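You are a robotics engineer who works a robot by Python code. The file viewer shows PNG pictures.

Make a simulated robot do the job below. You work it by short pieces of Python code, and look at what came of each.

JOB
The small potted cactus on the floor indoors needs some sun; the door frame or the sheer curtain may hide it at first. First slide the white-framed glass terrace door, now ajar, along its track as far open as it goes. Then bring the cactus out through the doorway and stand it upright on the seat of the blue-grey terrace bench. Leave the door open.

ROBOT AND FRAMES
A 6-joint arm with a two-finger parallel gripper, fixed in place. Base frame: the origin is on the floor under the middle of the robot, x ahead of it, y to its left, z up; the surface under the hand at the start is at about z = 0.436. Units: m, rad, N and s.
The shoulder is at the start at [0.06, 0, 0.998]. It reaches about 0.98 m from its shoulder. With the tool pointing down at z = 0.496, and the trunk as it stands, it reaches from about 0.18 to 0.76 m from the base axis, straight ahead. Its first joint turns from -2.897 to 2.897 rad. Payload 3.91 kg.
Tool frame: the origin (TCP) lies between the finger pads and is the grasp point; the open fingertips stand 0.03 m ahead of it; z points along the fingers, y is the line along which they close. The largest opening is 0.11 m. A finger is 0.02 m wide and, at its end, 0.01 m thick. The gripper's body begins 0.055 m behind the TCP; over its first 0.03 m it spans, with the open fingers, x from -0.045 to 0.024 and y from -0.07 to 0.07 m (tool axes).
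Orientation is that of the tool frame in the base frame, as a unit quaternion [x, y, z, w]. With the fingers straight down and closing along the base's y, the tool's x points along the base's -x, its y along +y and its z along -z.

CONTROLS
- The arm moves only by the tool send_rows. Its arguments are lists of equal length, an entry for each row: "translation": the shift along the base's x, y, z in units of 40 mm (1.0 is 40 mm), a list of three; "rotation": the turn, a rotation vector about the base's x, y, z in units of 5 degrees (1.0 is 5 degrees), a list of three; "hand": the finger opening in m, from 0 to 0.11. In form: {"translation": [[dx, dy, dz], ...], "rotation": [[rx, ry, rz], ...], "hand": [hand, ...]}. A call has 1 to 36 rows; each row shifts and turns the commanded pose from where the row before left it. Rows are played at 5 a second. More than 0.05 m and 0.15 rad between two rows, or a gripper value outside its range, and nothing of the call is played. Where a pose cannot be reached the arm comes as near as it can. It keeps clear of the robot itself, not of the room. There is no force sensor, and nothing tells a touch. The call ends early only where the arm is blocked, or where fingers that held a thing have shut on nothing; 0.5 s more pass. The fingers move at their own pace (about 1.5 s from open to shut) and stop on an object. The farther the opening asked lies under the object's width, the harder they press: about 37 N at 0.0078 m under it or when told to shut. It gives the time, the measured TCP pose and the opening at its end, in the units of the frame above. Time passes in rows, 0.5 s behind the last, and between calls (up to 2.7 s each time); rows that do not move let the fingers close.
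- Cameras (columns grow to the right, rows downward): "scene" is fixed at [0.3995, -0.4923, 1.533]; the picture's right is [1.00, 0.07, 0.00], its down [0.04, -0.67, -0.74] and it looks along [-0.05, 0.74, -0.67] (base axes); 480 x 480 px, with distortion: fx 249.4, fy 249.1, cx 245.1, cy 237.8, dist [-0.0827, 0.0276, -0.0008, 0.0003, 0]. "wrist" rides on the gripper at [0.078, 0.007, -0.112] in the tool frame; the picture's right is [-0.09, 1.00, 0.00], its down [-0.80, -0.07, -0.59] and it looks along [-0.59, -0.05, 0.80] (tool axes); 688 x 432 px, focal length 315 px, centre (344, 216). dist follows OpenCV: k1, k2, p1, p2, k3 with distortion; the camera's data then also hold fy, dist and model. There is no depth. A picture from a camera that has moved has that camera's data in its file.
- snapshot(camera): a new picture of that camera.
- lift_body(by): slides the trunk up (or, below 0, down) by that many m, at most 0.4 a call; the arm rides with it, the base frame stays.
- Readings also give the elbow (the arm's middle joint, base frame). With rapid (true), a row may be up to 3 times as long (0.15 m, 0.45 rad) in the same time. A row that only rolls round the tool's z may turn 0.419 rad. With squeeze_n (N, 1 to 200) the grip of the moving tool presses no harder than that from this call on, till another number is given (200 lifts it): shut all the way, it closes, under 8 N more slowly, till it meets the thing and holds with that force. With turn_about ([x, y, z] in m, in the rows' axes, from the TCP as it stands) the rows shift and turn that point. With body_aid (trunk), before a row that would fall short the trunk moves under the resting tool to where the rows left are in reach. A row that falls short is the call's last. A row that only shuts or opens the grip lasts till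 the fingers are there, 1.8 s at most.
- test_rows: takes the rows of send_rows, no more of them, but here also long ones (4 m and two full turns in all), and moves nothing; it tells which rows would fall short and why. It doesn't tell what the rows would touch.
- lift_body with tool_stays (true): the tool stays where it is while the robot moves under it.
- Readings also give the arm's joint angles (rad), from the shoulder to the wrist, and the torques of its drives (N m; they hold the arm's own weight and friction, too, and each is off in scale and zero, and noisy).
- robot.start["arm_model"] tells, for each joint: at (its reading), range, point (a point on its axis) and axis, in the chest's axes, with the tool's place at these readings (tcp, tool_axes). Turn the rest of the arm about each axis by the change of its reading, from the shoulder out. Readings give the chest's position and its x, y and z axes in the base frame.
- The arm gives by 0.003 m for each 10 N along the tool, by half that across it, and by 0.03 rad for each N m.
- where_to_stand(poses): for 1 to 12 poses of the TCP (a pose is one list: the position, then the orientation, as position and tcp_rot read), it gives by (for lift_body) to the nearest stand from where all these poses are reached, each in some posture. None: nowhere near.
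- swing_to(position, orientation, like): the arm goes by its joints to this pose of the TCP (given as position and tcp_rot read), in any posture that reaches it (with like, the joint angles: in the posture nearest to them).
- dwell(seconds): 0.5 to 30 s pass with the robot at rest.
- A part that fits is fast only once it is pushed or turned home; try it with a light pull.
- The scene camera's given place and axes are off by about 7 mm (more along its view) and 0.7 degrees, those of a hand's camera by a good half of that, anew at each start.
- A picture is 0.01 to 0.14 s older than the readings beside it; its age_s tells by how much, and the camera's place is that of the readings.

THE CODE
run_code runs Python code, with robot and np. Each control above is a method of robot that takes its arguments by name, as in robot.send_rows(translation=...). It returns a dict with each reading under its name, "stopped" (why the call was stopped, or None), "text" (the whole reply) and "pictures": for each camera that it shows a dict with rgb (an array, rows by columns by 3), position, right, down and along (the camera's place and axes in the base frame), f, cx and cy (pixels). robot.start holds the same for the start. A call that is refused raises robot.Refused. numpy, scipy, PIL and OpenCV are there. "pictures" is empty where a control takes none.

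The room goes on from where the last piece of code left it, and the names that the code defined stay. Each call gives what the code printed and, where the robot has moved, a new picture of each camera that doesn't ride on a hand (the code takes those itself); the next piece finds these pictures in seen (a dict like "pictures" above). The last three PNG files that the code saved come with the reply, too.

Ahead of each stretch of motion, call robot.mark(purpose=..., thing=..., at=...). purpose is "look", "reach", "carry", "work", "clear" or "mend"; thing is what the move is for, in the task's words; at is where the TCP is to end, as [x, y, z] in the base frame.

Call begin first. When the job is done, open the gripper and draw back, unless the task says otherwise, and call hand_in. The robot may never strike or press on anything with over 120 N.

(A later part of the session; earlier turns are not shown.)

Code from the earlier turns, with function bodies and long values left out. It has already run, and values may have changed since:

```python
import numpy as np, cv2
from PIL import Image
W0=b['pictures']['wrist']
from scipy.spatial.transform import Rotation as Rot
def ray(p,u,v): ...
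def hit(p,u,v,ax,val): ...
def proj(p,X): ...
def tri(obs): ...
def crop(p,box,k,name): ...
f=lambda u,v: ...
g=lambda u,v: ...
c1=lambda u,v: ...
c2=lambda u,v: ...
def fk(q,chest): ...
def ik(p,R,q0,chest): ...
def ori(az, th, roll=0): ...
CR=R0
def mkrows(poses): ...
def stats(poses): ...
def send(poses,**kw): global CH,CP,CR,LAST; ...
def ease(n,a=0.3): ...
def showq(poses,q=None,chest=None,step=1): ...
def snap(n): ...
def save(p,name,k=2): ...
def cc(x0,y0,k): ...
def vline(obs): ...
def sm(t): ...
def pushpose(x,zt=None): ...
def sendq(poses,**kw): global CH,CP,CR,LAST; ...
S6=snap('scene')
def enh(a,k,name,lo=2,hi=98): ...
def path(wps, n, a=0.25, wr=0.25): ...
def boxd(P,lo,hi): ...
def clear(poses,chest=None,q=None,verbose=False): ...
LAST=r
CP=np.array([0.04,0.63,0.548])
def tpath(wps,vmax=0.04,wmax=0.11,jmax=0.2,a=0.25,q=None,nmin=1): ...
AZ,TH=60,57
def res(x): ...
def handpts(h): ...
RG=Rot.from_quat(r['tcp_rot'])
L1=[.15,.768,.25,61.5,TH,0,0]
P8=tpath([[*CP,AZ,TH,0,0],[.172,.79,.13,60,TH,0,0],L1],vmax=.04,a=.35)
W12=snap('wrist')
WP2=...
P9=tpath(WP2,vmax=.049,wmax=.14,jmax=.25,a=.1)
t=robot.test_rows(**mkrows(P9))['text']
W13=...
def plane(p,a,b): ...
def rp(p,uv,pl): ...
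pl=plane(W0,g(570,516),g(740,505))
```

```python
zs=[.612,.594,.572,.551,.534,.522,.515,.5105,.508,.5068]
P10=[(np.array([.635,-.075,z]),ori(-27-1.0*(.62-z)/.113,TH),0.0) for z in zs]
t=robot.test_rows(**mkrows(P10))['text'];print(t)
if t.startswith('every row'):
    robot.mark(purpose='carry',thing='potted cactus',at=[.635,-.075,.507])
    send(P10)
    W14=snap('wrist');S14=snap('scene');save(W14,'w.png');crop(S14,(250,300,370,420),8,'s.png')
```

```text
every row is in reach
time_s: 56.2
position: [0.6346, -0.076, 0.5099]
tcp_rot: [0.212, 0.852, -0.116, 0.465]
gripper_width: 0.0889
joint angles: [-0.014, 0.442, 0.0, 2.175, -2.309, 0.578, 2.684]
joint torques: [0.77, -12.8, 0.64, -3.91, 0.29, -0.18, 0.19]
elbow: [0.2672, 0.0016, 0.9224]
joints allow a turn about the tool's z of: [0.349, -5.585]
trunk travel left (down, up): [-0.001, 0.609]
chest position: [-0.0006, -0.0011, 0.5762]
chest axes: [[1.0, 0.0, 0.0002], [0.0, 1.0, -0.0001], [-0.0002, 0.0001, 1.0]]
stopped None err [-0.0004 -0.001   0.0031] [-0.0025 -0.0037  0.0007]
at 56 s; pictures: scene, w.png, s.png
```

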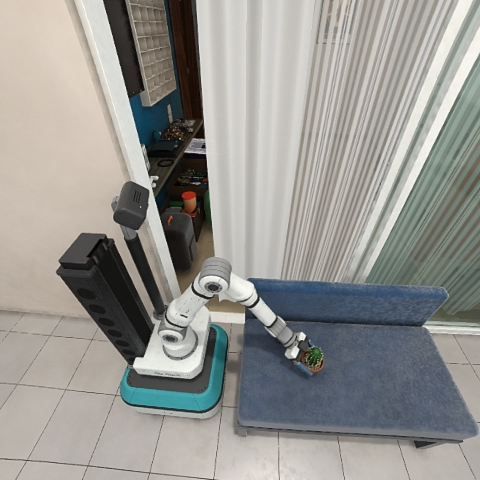

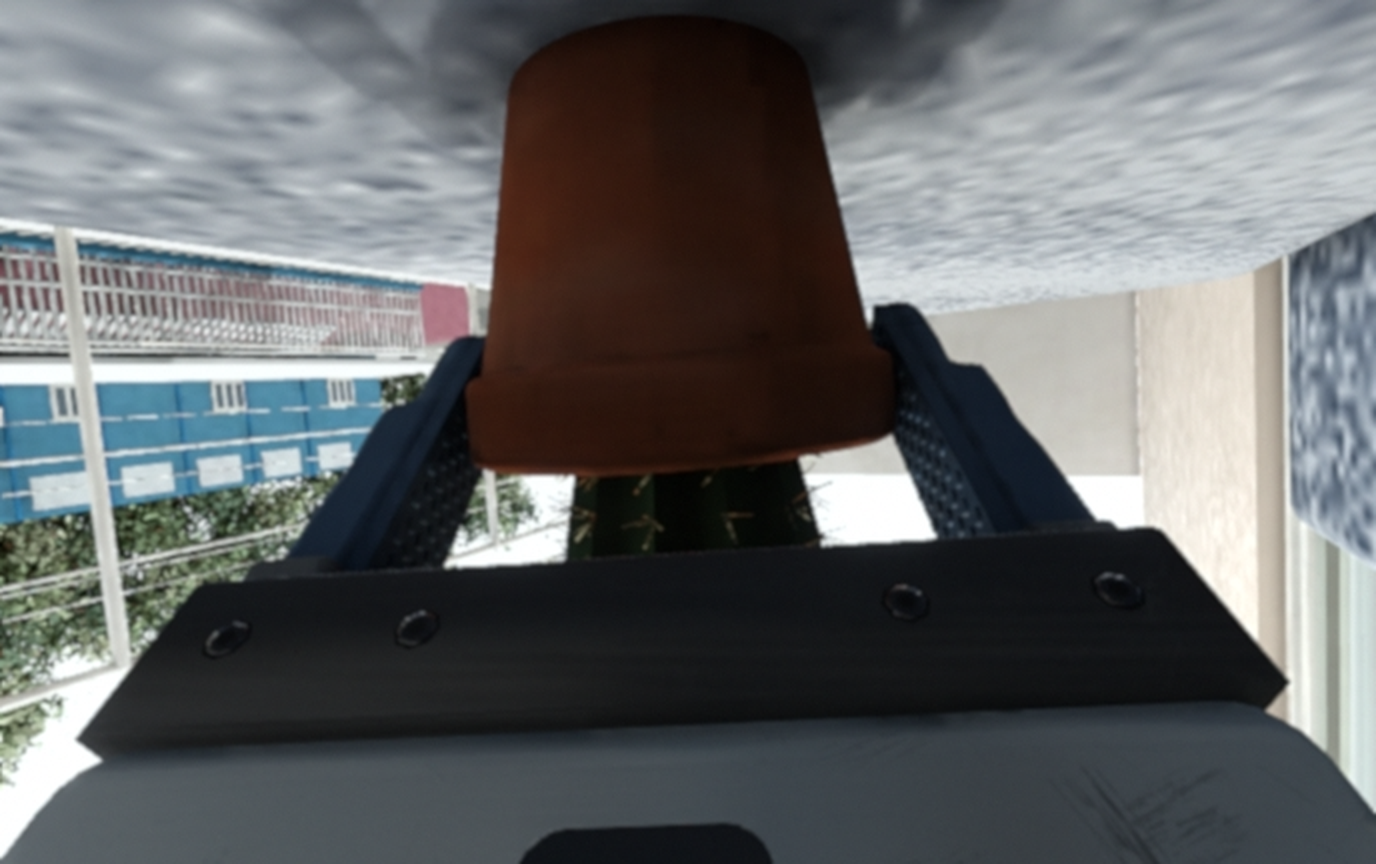

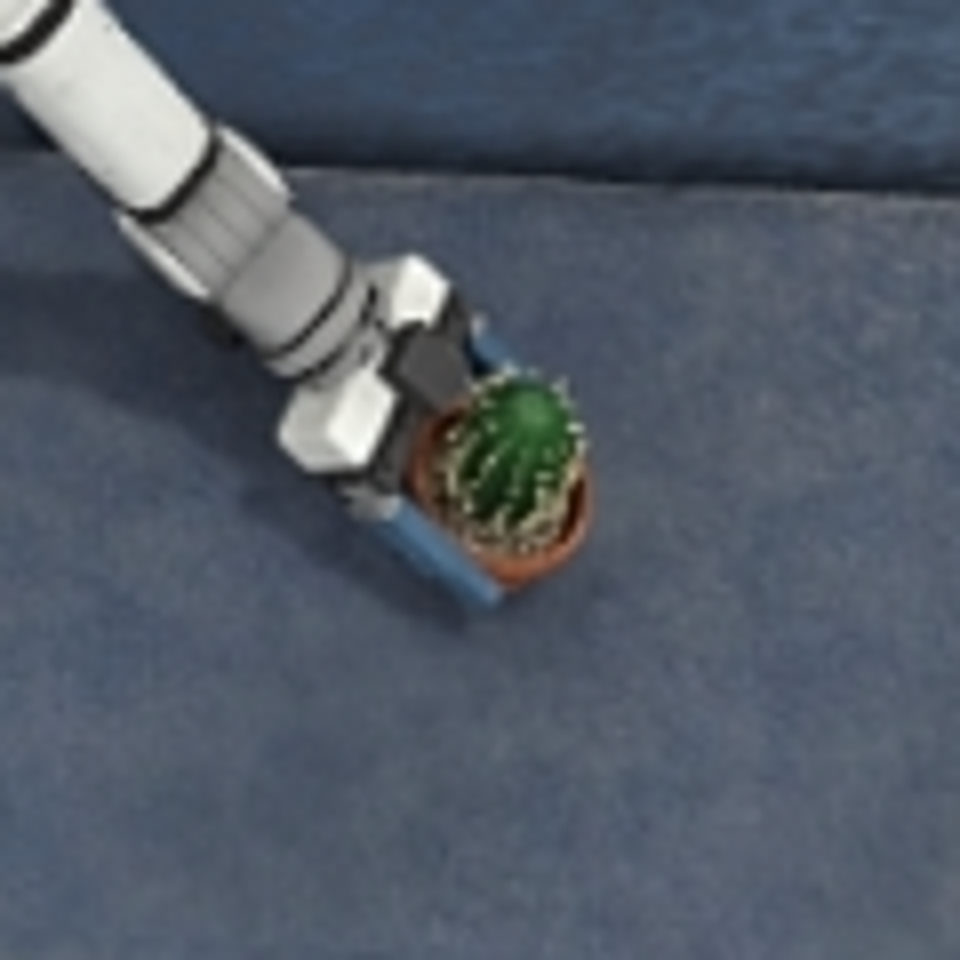

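```python
p0=CP+[0,0,.003];zt=CR.apply([0,0,1])
end=p0-0.13*zt+[0,0,.06]
P11=[(p0,CR,.11),(p0,CR,.11),(p0,CR,.11)]
P12=path([[*p0,-28,TH,0,.11],[*(p0-0.06*zt+[0,0,.008]),-28,TH,0,.11],[*end,-28,TH,0,.11]],9,a=.35)
t=robot.test_rows(**mkrows(P11+P12))['text'];print(t);showq(P12,step=2)
if t.startswith('every row'):
    robot.mark(purpose='clear',thing='potted cactus',at=end.tolist())
    r=send(P11)
    if r['gripper_width']>0.105:
        send(P12)
    W15=snap('wrist');S15=snap('scene');save(W15,'w.png');save(S15,'s.png',3)
```

```text
every row is in reach
0 [ 0.63  -0.072  0.513] [-0.02  0.43  0.    2.19 -2.28  0.57  2.67] 0.0 el [0.26 0.   0.93] wr [0.478 0.008 0.625]
2 [ 0.601 -0.057  0.539] [-0.06  0.32  0.    2.26 -2.19  0.57  2.6 ] 0.0 el [0.22 0.01 0.94] wr [0.449 0.024 0.651]
4 [ 0.572 -0.041  0.576] [-0.11  0.19  0.    2.31 -2.02  0.56  2.45] 0.0 el [0.17 0.01 0.96] wr [0.42  0.039 0.688]
6 [ 0.548 -0.029  0.618] [-0.16  0.06  0.    2.33 -1.79  0.54  2.22] 0.0 el [0.12 0.01 0.97] wr [0.396 0.052 0.73 ]
8 [ 0.539 -0.024  0.641] [-0.18 -0.    0.    2.32 -1.67  0.55  2.09] 0.0 el [0.09 0.01 0.98] wr [0.387 0.057 0.752]
time_s: 56.9
position: [0.6351, -0.0743, 0.5076]
tcp_rot: [0.21, 0.852, -0.116, 0.465]
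gripper_width: 0.1097
joint angles: [-0.014, 0.443, 0.0, 2.178, -2.314, 0.581, 2.69]
joint torques: [0.57, -17.24, 0.34, -7.58, -0.23, 0.75, 0.11]
elbow: [0.2655, 0.0037, 0.9227]
joints allow a turn about the tool's z of: [0.349, -5.585]
trunk travel left (down, up): [-0.001, 0.609]
chest position: [-0.0004, -0.0012, 0.576]
chest axes: [[1.0, 0.0, -0.0001], [0.0, 1.0, 0.0], [0.0001, 0.0, 1.0]]
stopped None err [ 0.0001  0.0007 -0.0022] [-0.0044 -0.0033  0.0041]
time_s: 59.1
position: [0.5393, -0.0236, 0.6395]
tcp_rot: [0.21, 0.852, -0.115, 0.465]
gripper_width: 0.1097
joint angles: [-0.173, -0.007, 0.0, 2.328, -1.684, 0.546, 2.1]
joint torques: [-0.24, -9.88, 0.32, -9.48, -0.51, 0.49, 0.07]
elbow: [0.0969, 0.0031, 0.9791]
joints allow a turn about the tool's z of: [0.873, -5.061]
trunk travel left (down, up): [-0.001, 0.609]
chest position: [-0.0005, -0.0012, 0.576]
chest axes: [[1.0, 0.0, 0.0], [0.0, 1.0, 0.0], [0.0, 0.0, 1.0]]
stopped None err [ 0.0006  0.0002 -0.0011] [-0.0027 -0.0037  0.005 ]
at 59 s; pictures: scene, w.png, s.png
```

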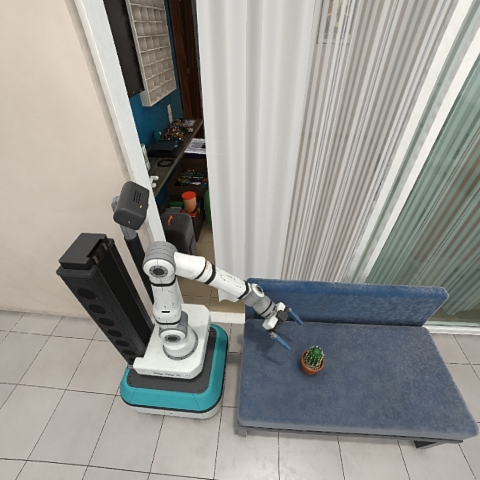

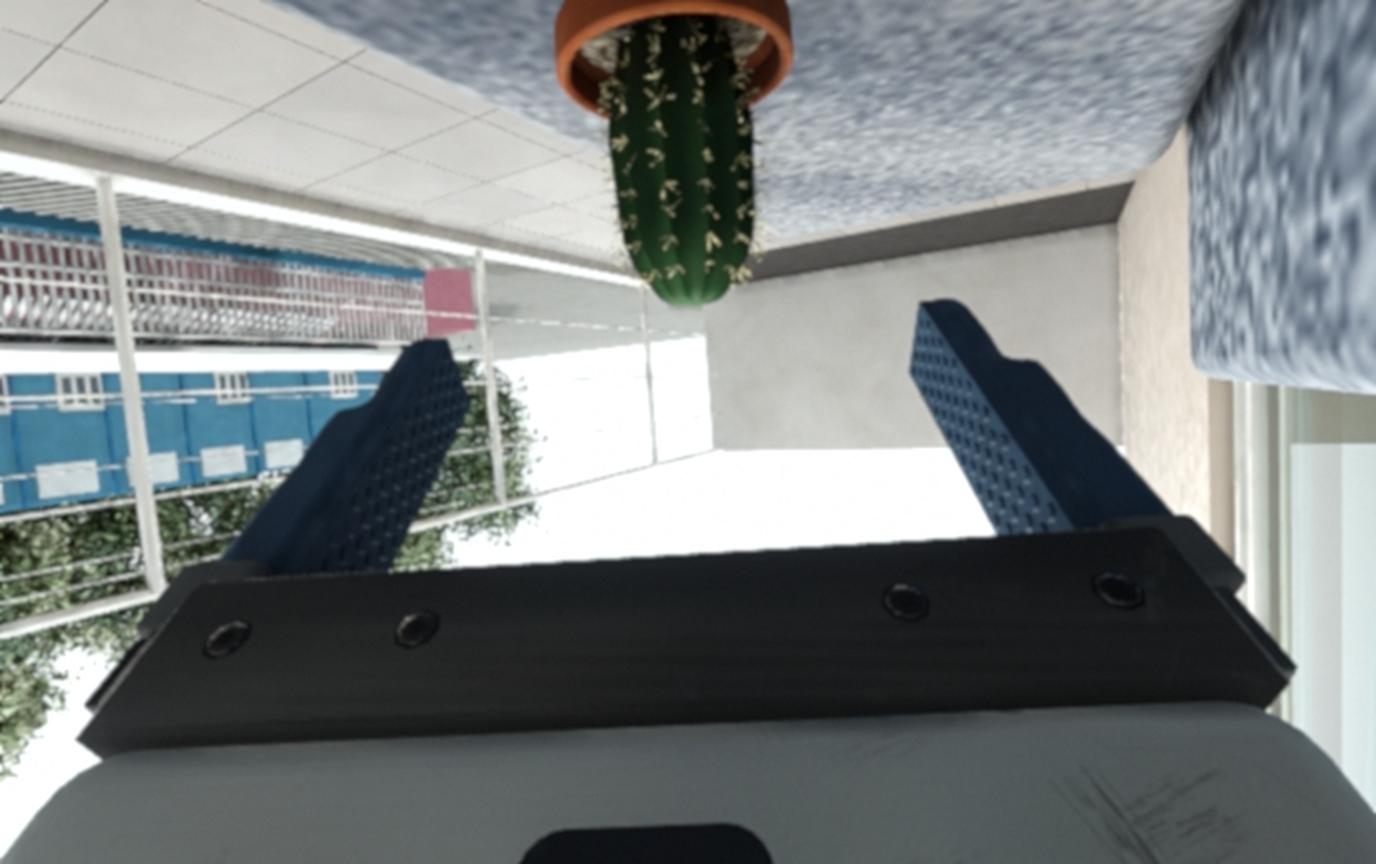

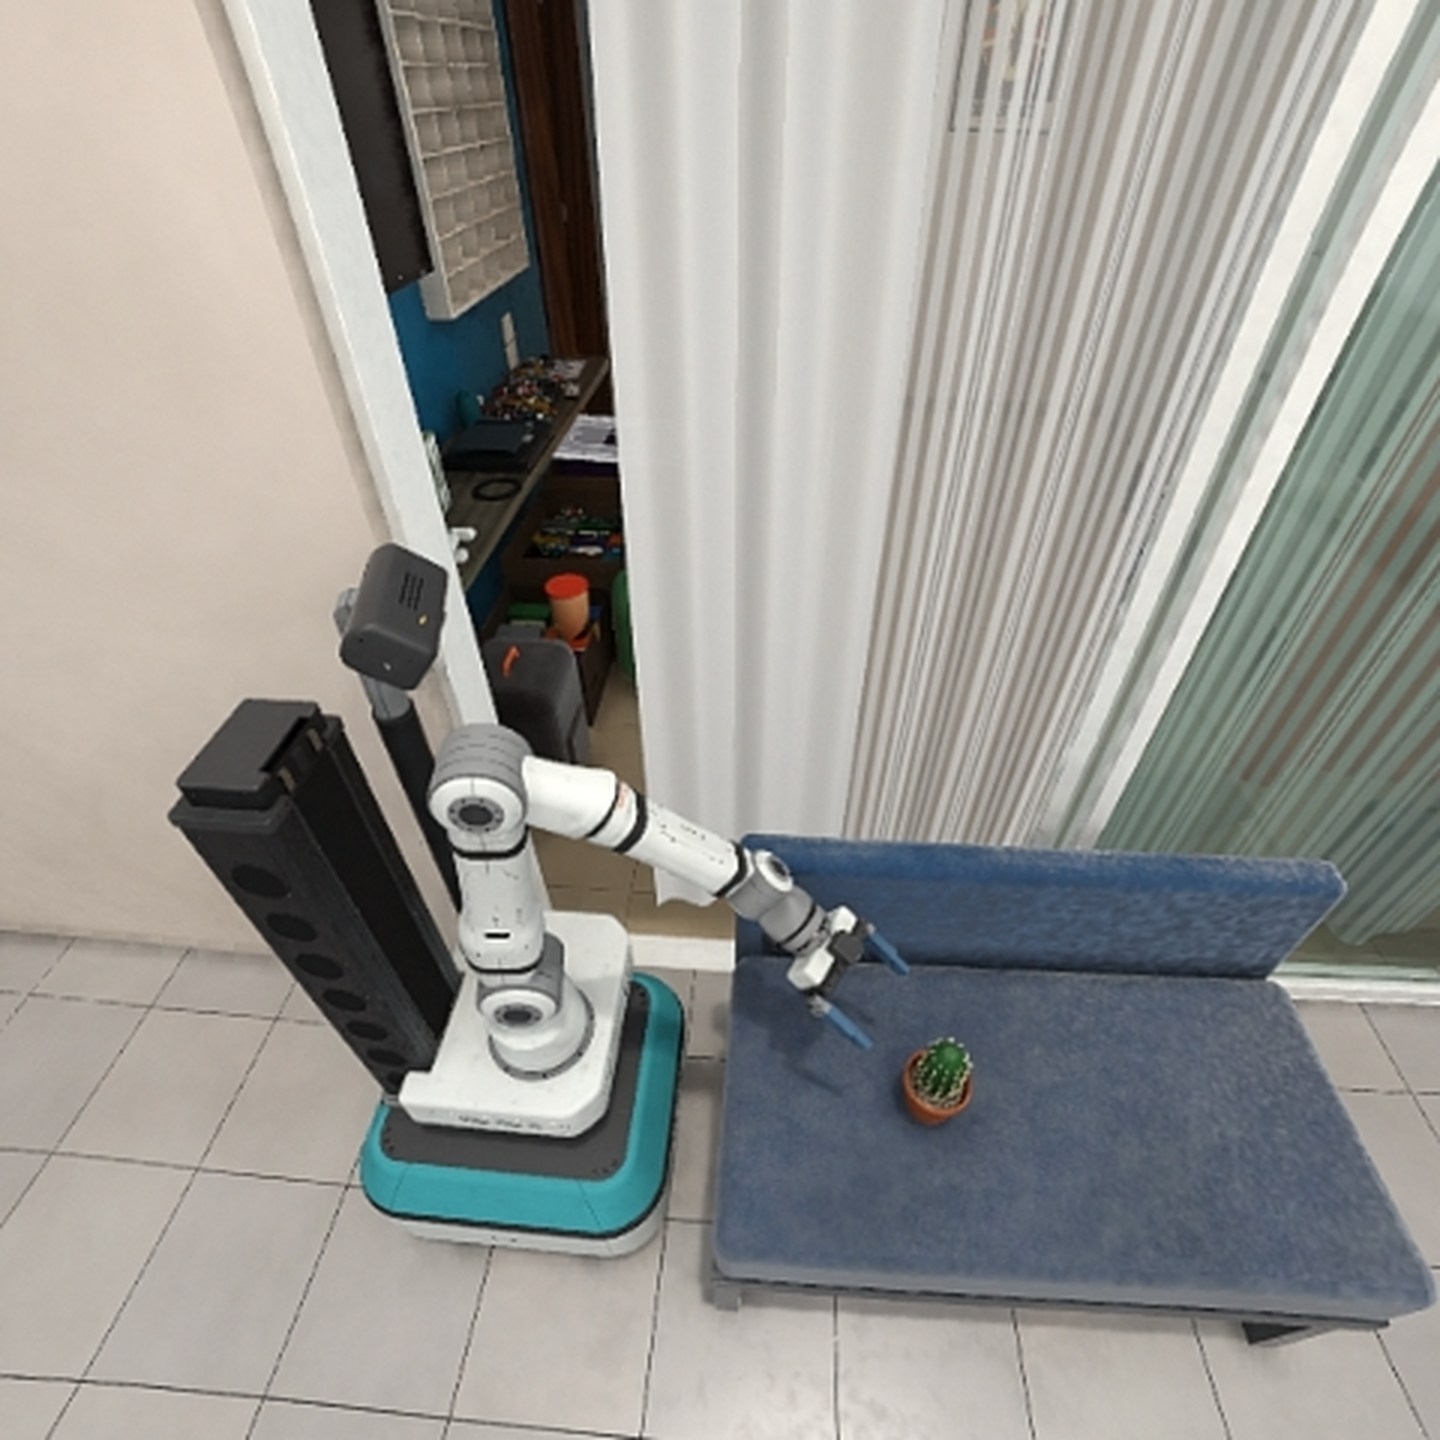

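```python
print('rim',tri([(S15,*f(938,1080)),(W15,*g(674,50))]),'top',tri([(S15,*f(952,1052)),(W15,*g(690,304))]))
for v in (20,60,100):
    u=int(proj(S6,hit(S6,440,v,1,.387)*[0,1,1]+[.90,0,0])[0,0])
    for S in (S6,S15): print(v,S['rgb'][v,u-14:u+14,2])
```

```text
rim (array([ 0.6455, -0.0797,  0.4994]), [np.float64(0.0015), np.float64(0.0015)]) top (array([ 0.6449, -0.0817,  0.5978]), [np.float64(0.0001), np.float64(0.0001)])
20 [166 151 150 167 186 188 187 192 233 242 241 242 241 241 243 243 245 244
 245 244 244 212 169 169 158 150 148 147]
20 [177 141 140 153 172 175 173 179 221 236 233 232 231 231 232 233 232 233
 231 233 235 190 164 166 152 137 136 138]
60 [177 177 162 150 154 171 177 174 187 229 242 239 240 240 241 241 241 241
 242 242 238 196 170 164 150 148 149 150]
60 [204 203 165 141 144 165 172 168 176 220 235 232 231 231 231 229 229 229
 227 230 229 175 169 162 139 138 138 138]
100 [155 176 178 169 147 143 173 184 180 185 228 237 235 232 235 234 237 237
 238 239 228 159 159 147 134 135 136 147]
100 [177 203 204 186 144 135 161 172 168 173 225 231 227 227 228 228 228 228
 227 230 217 159 158 140 126 127 129 147]
at 59 s; pictures: none, as the robot has not moved
```

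Request:
hand_in()

```text
Handed in.
```

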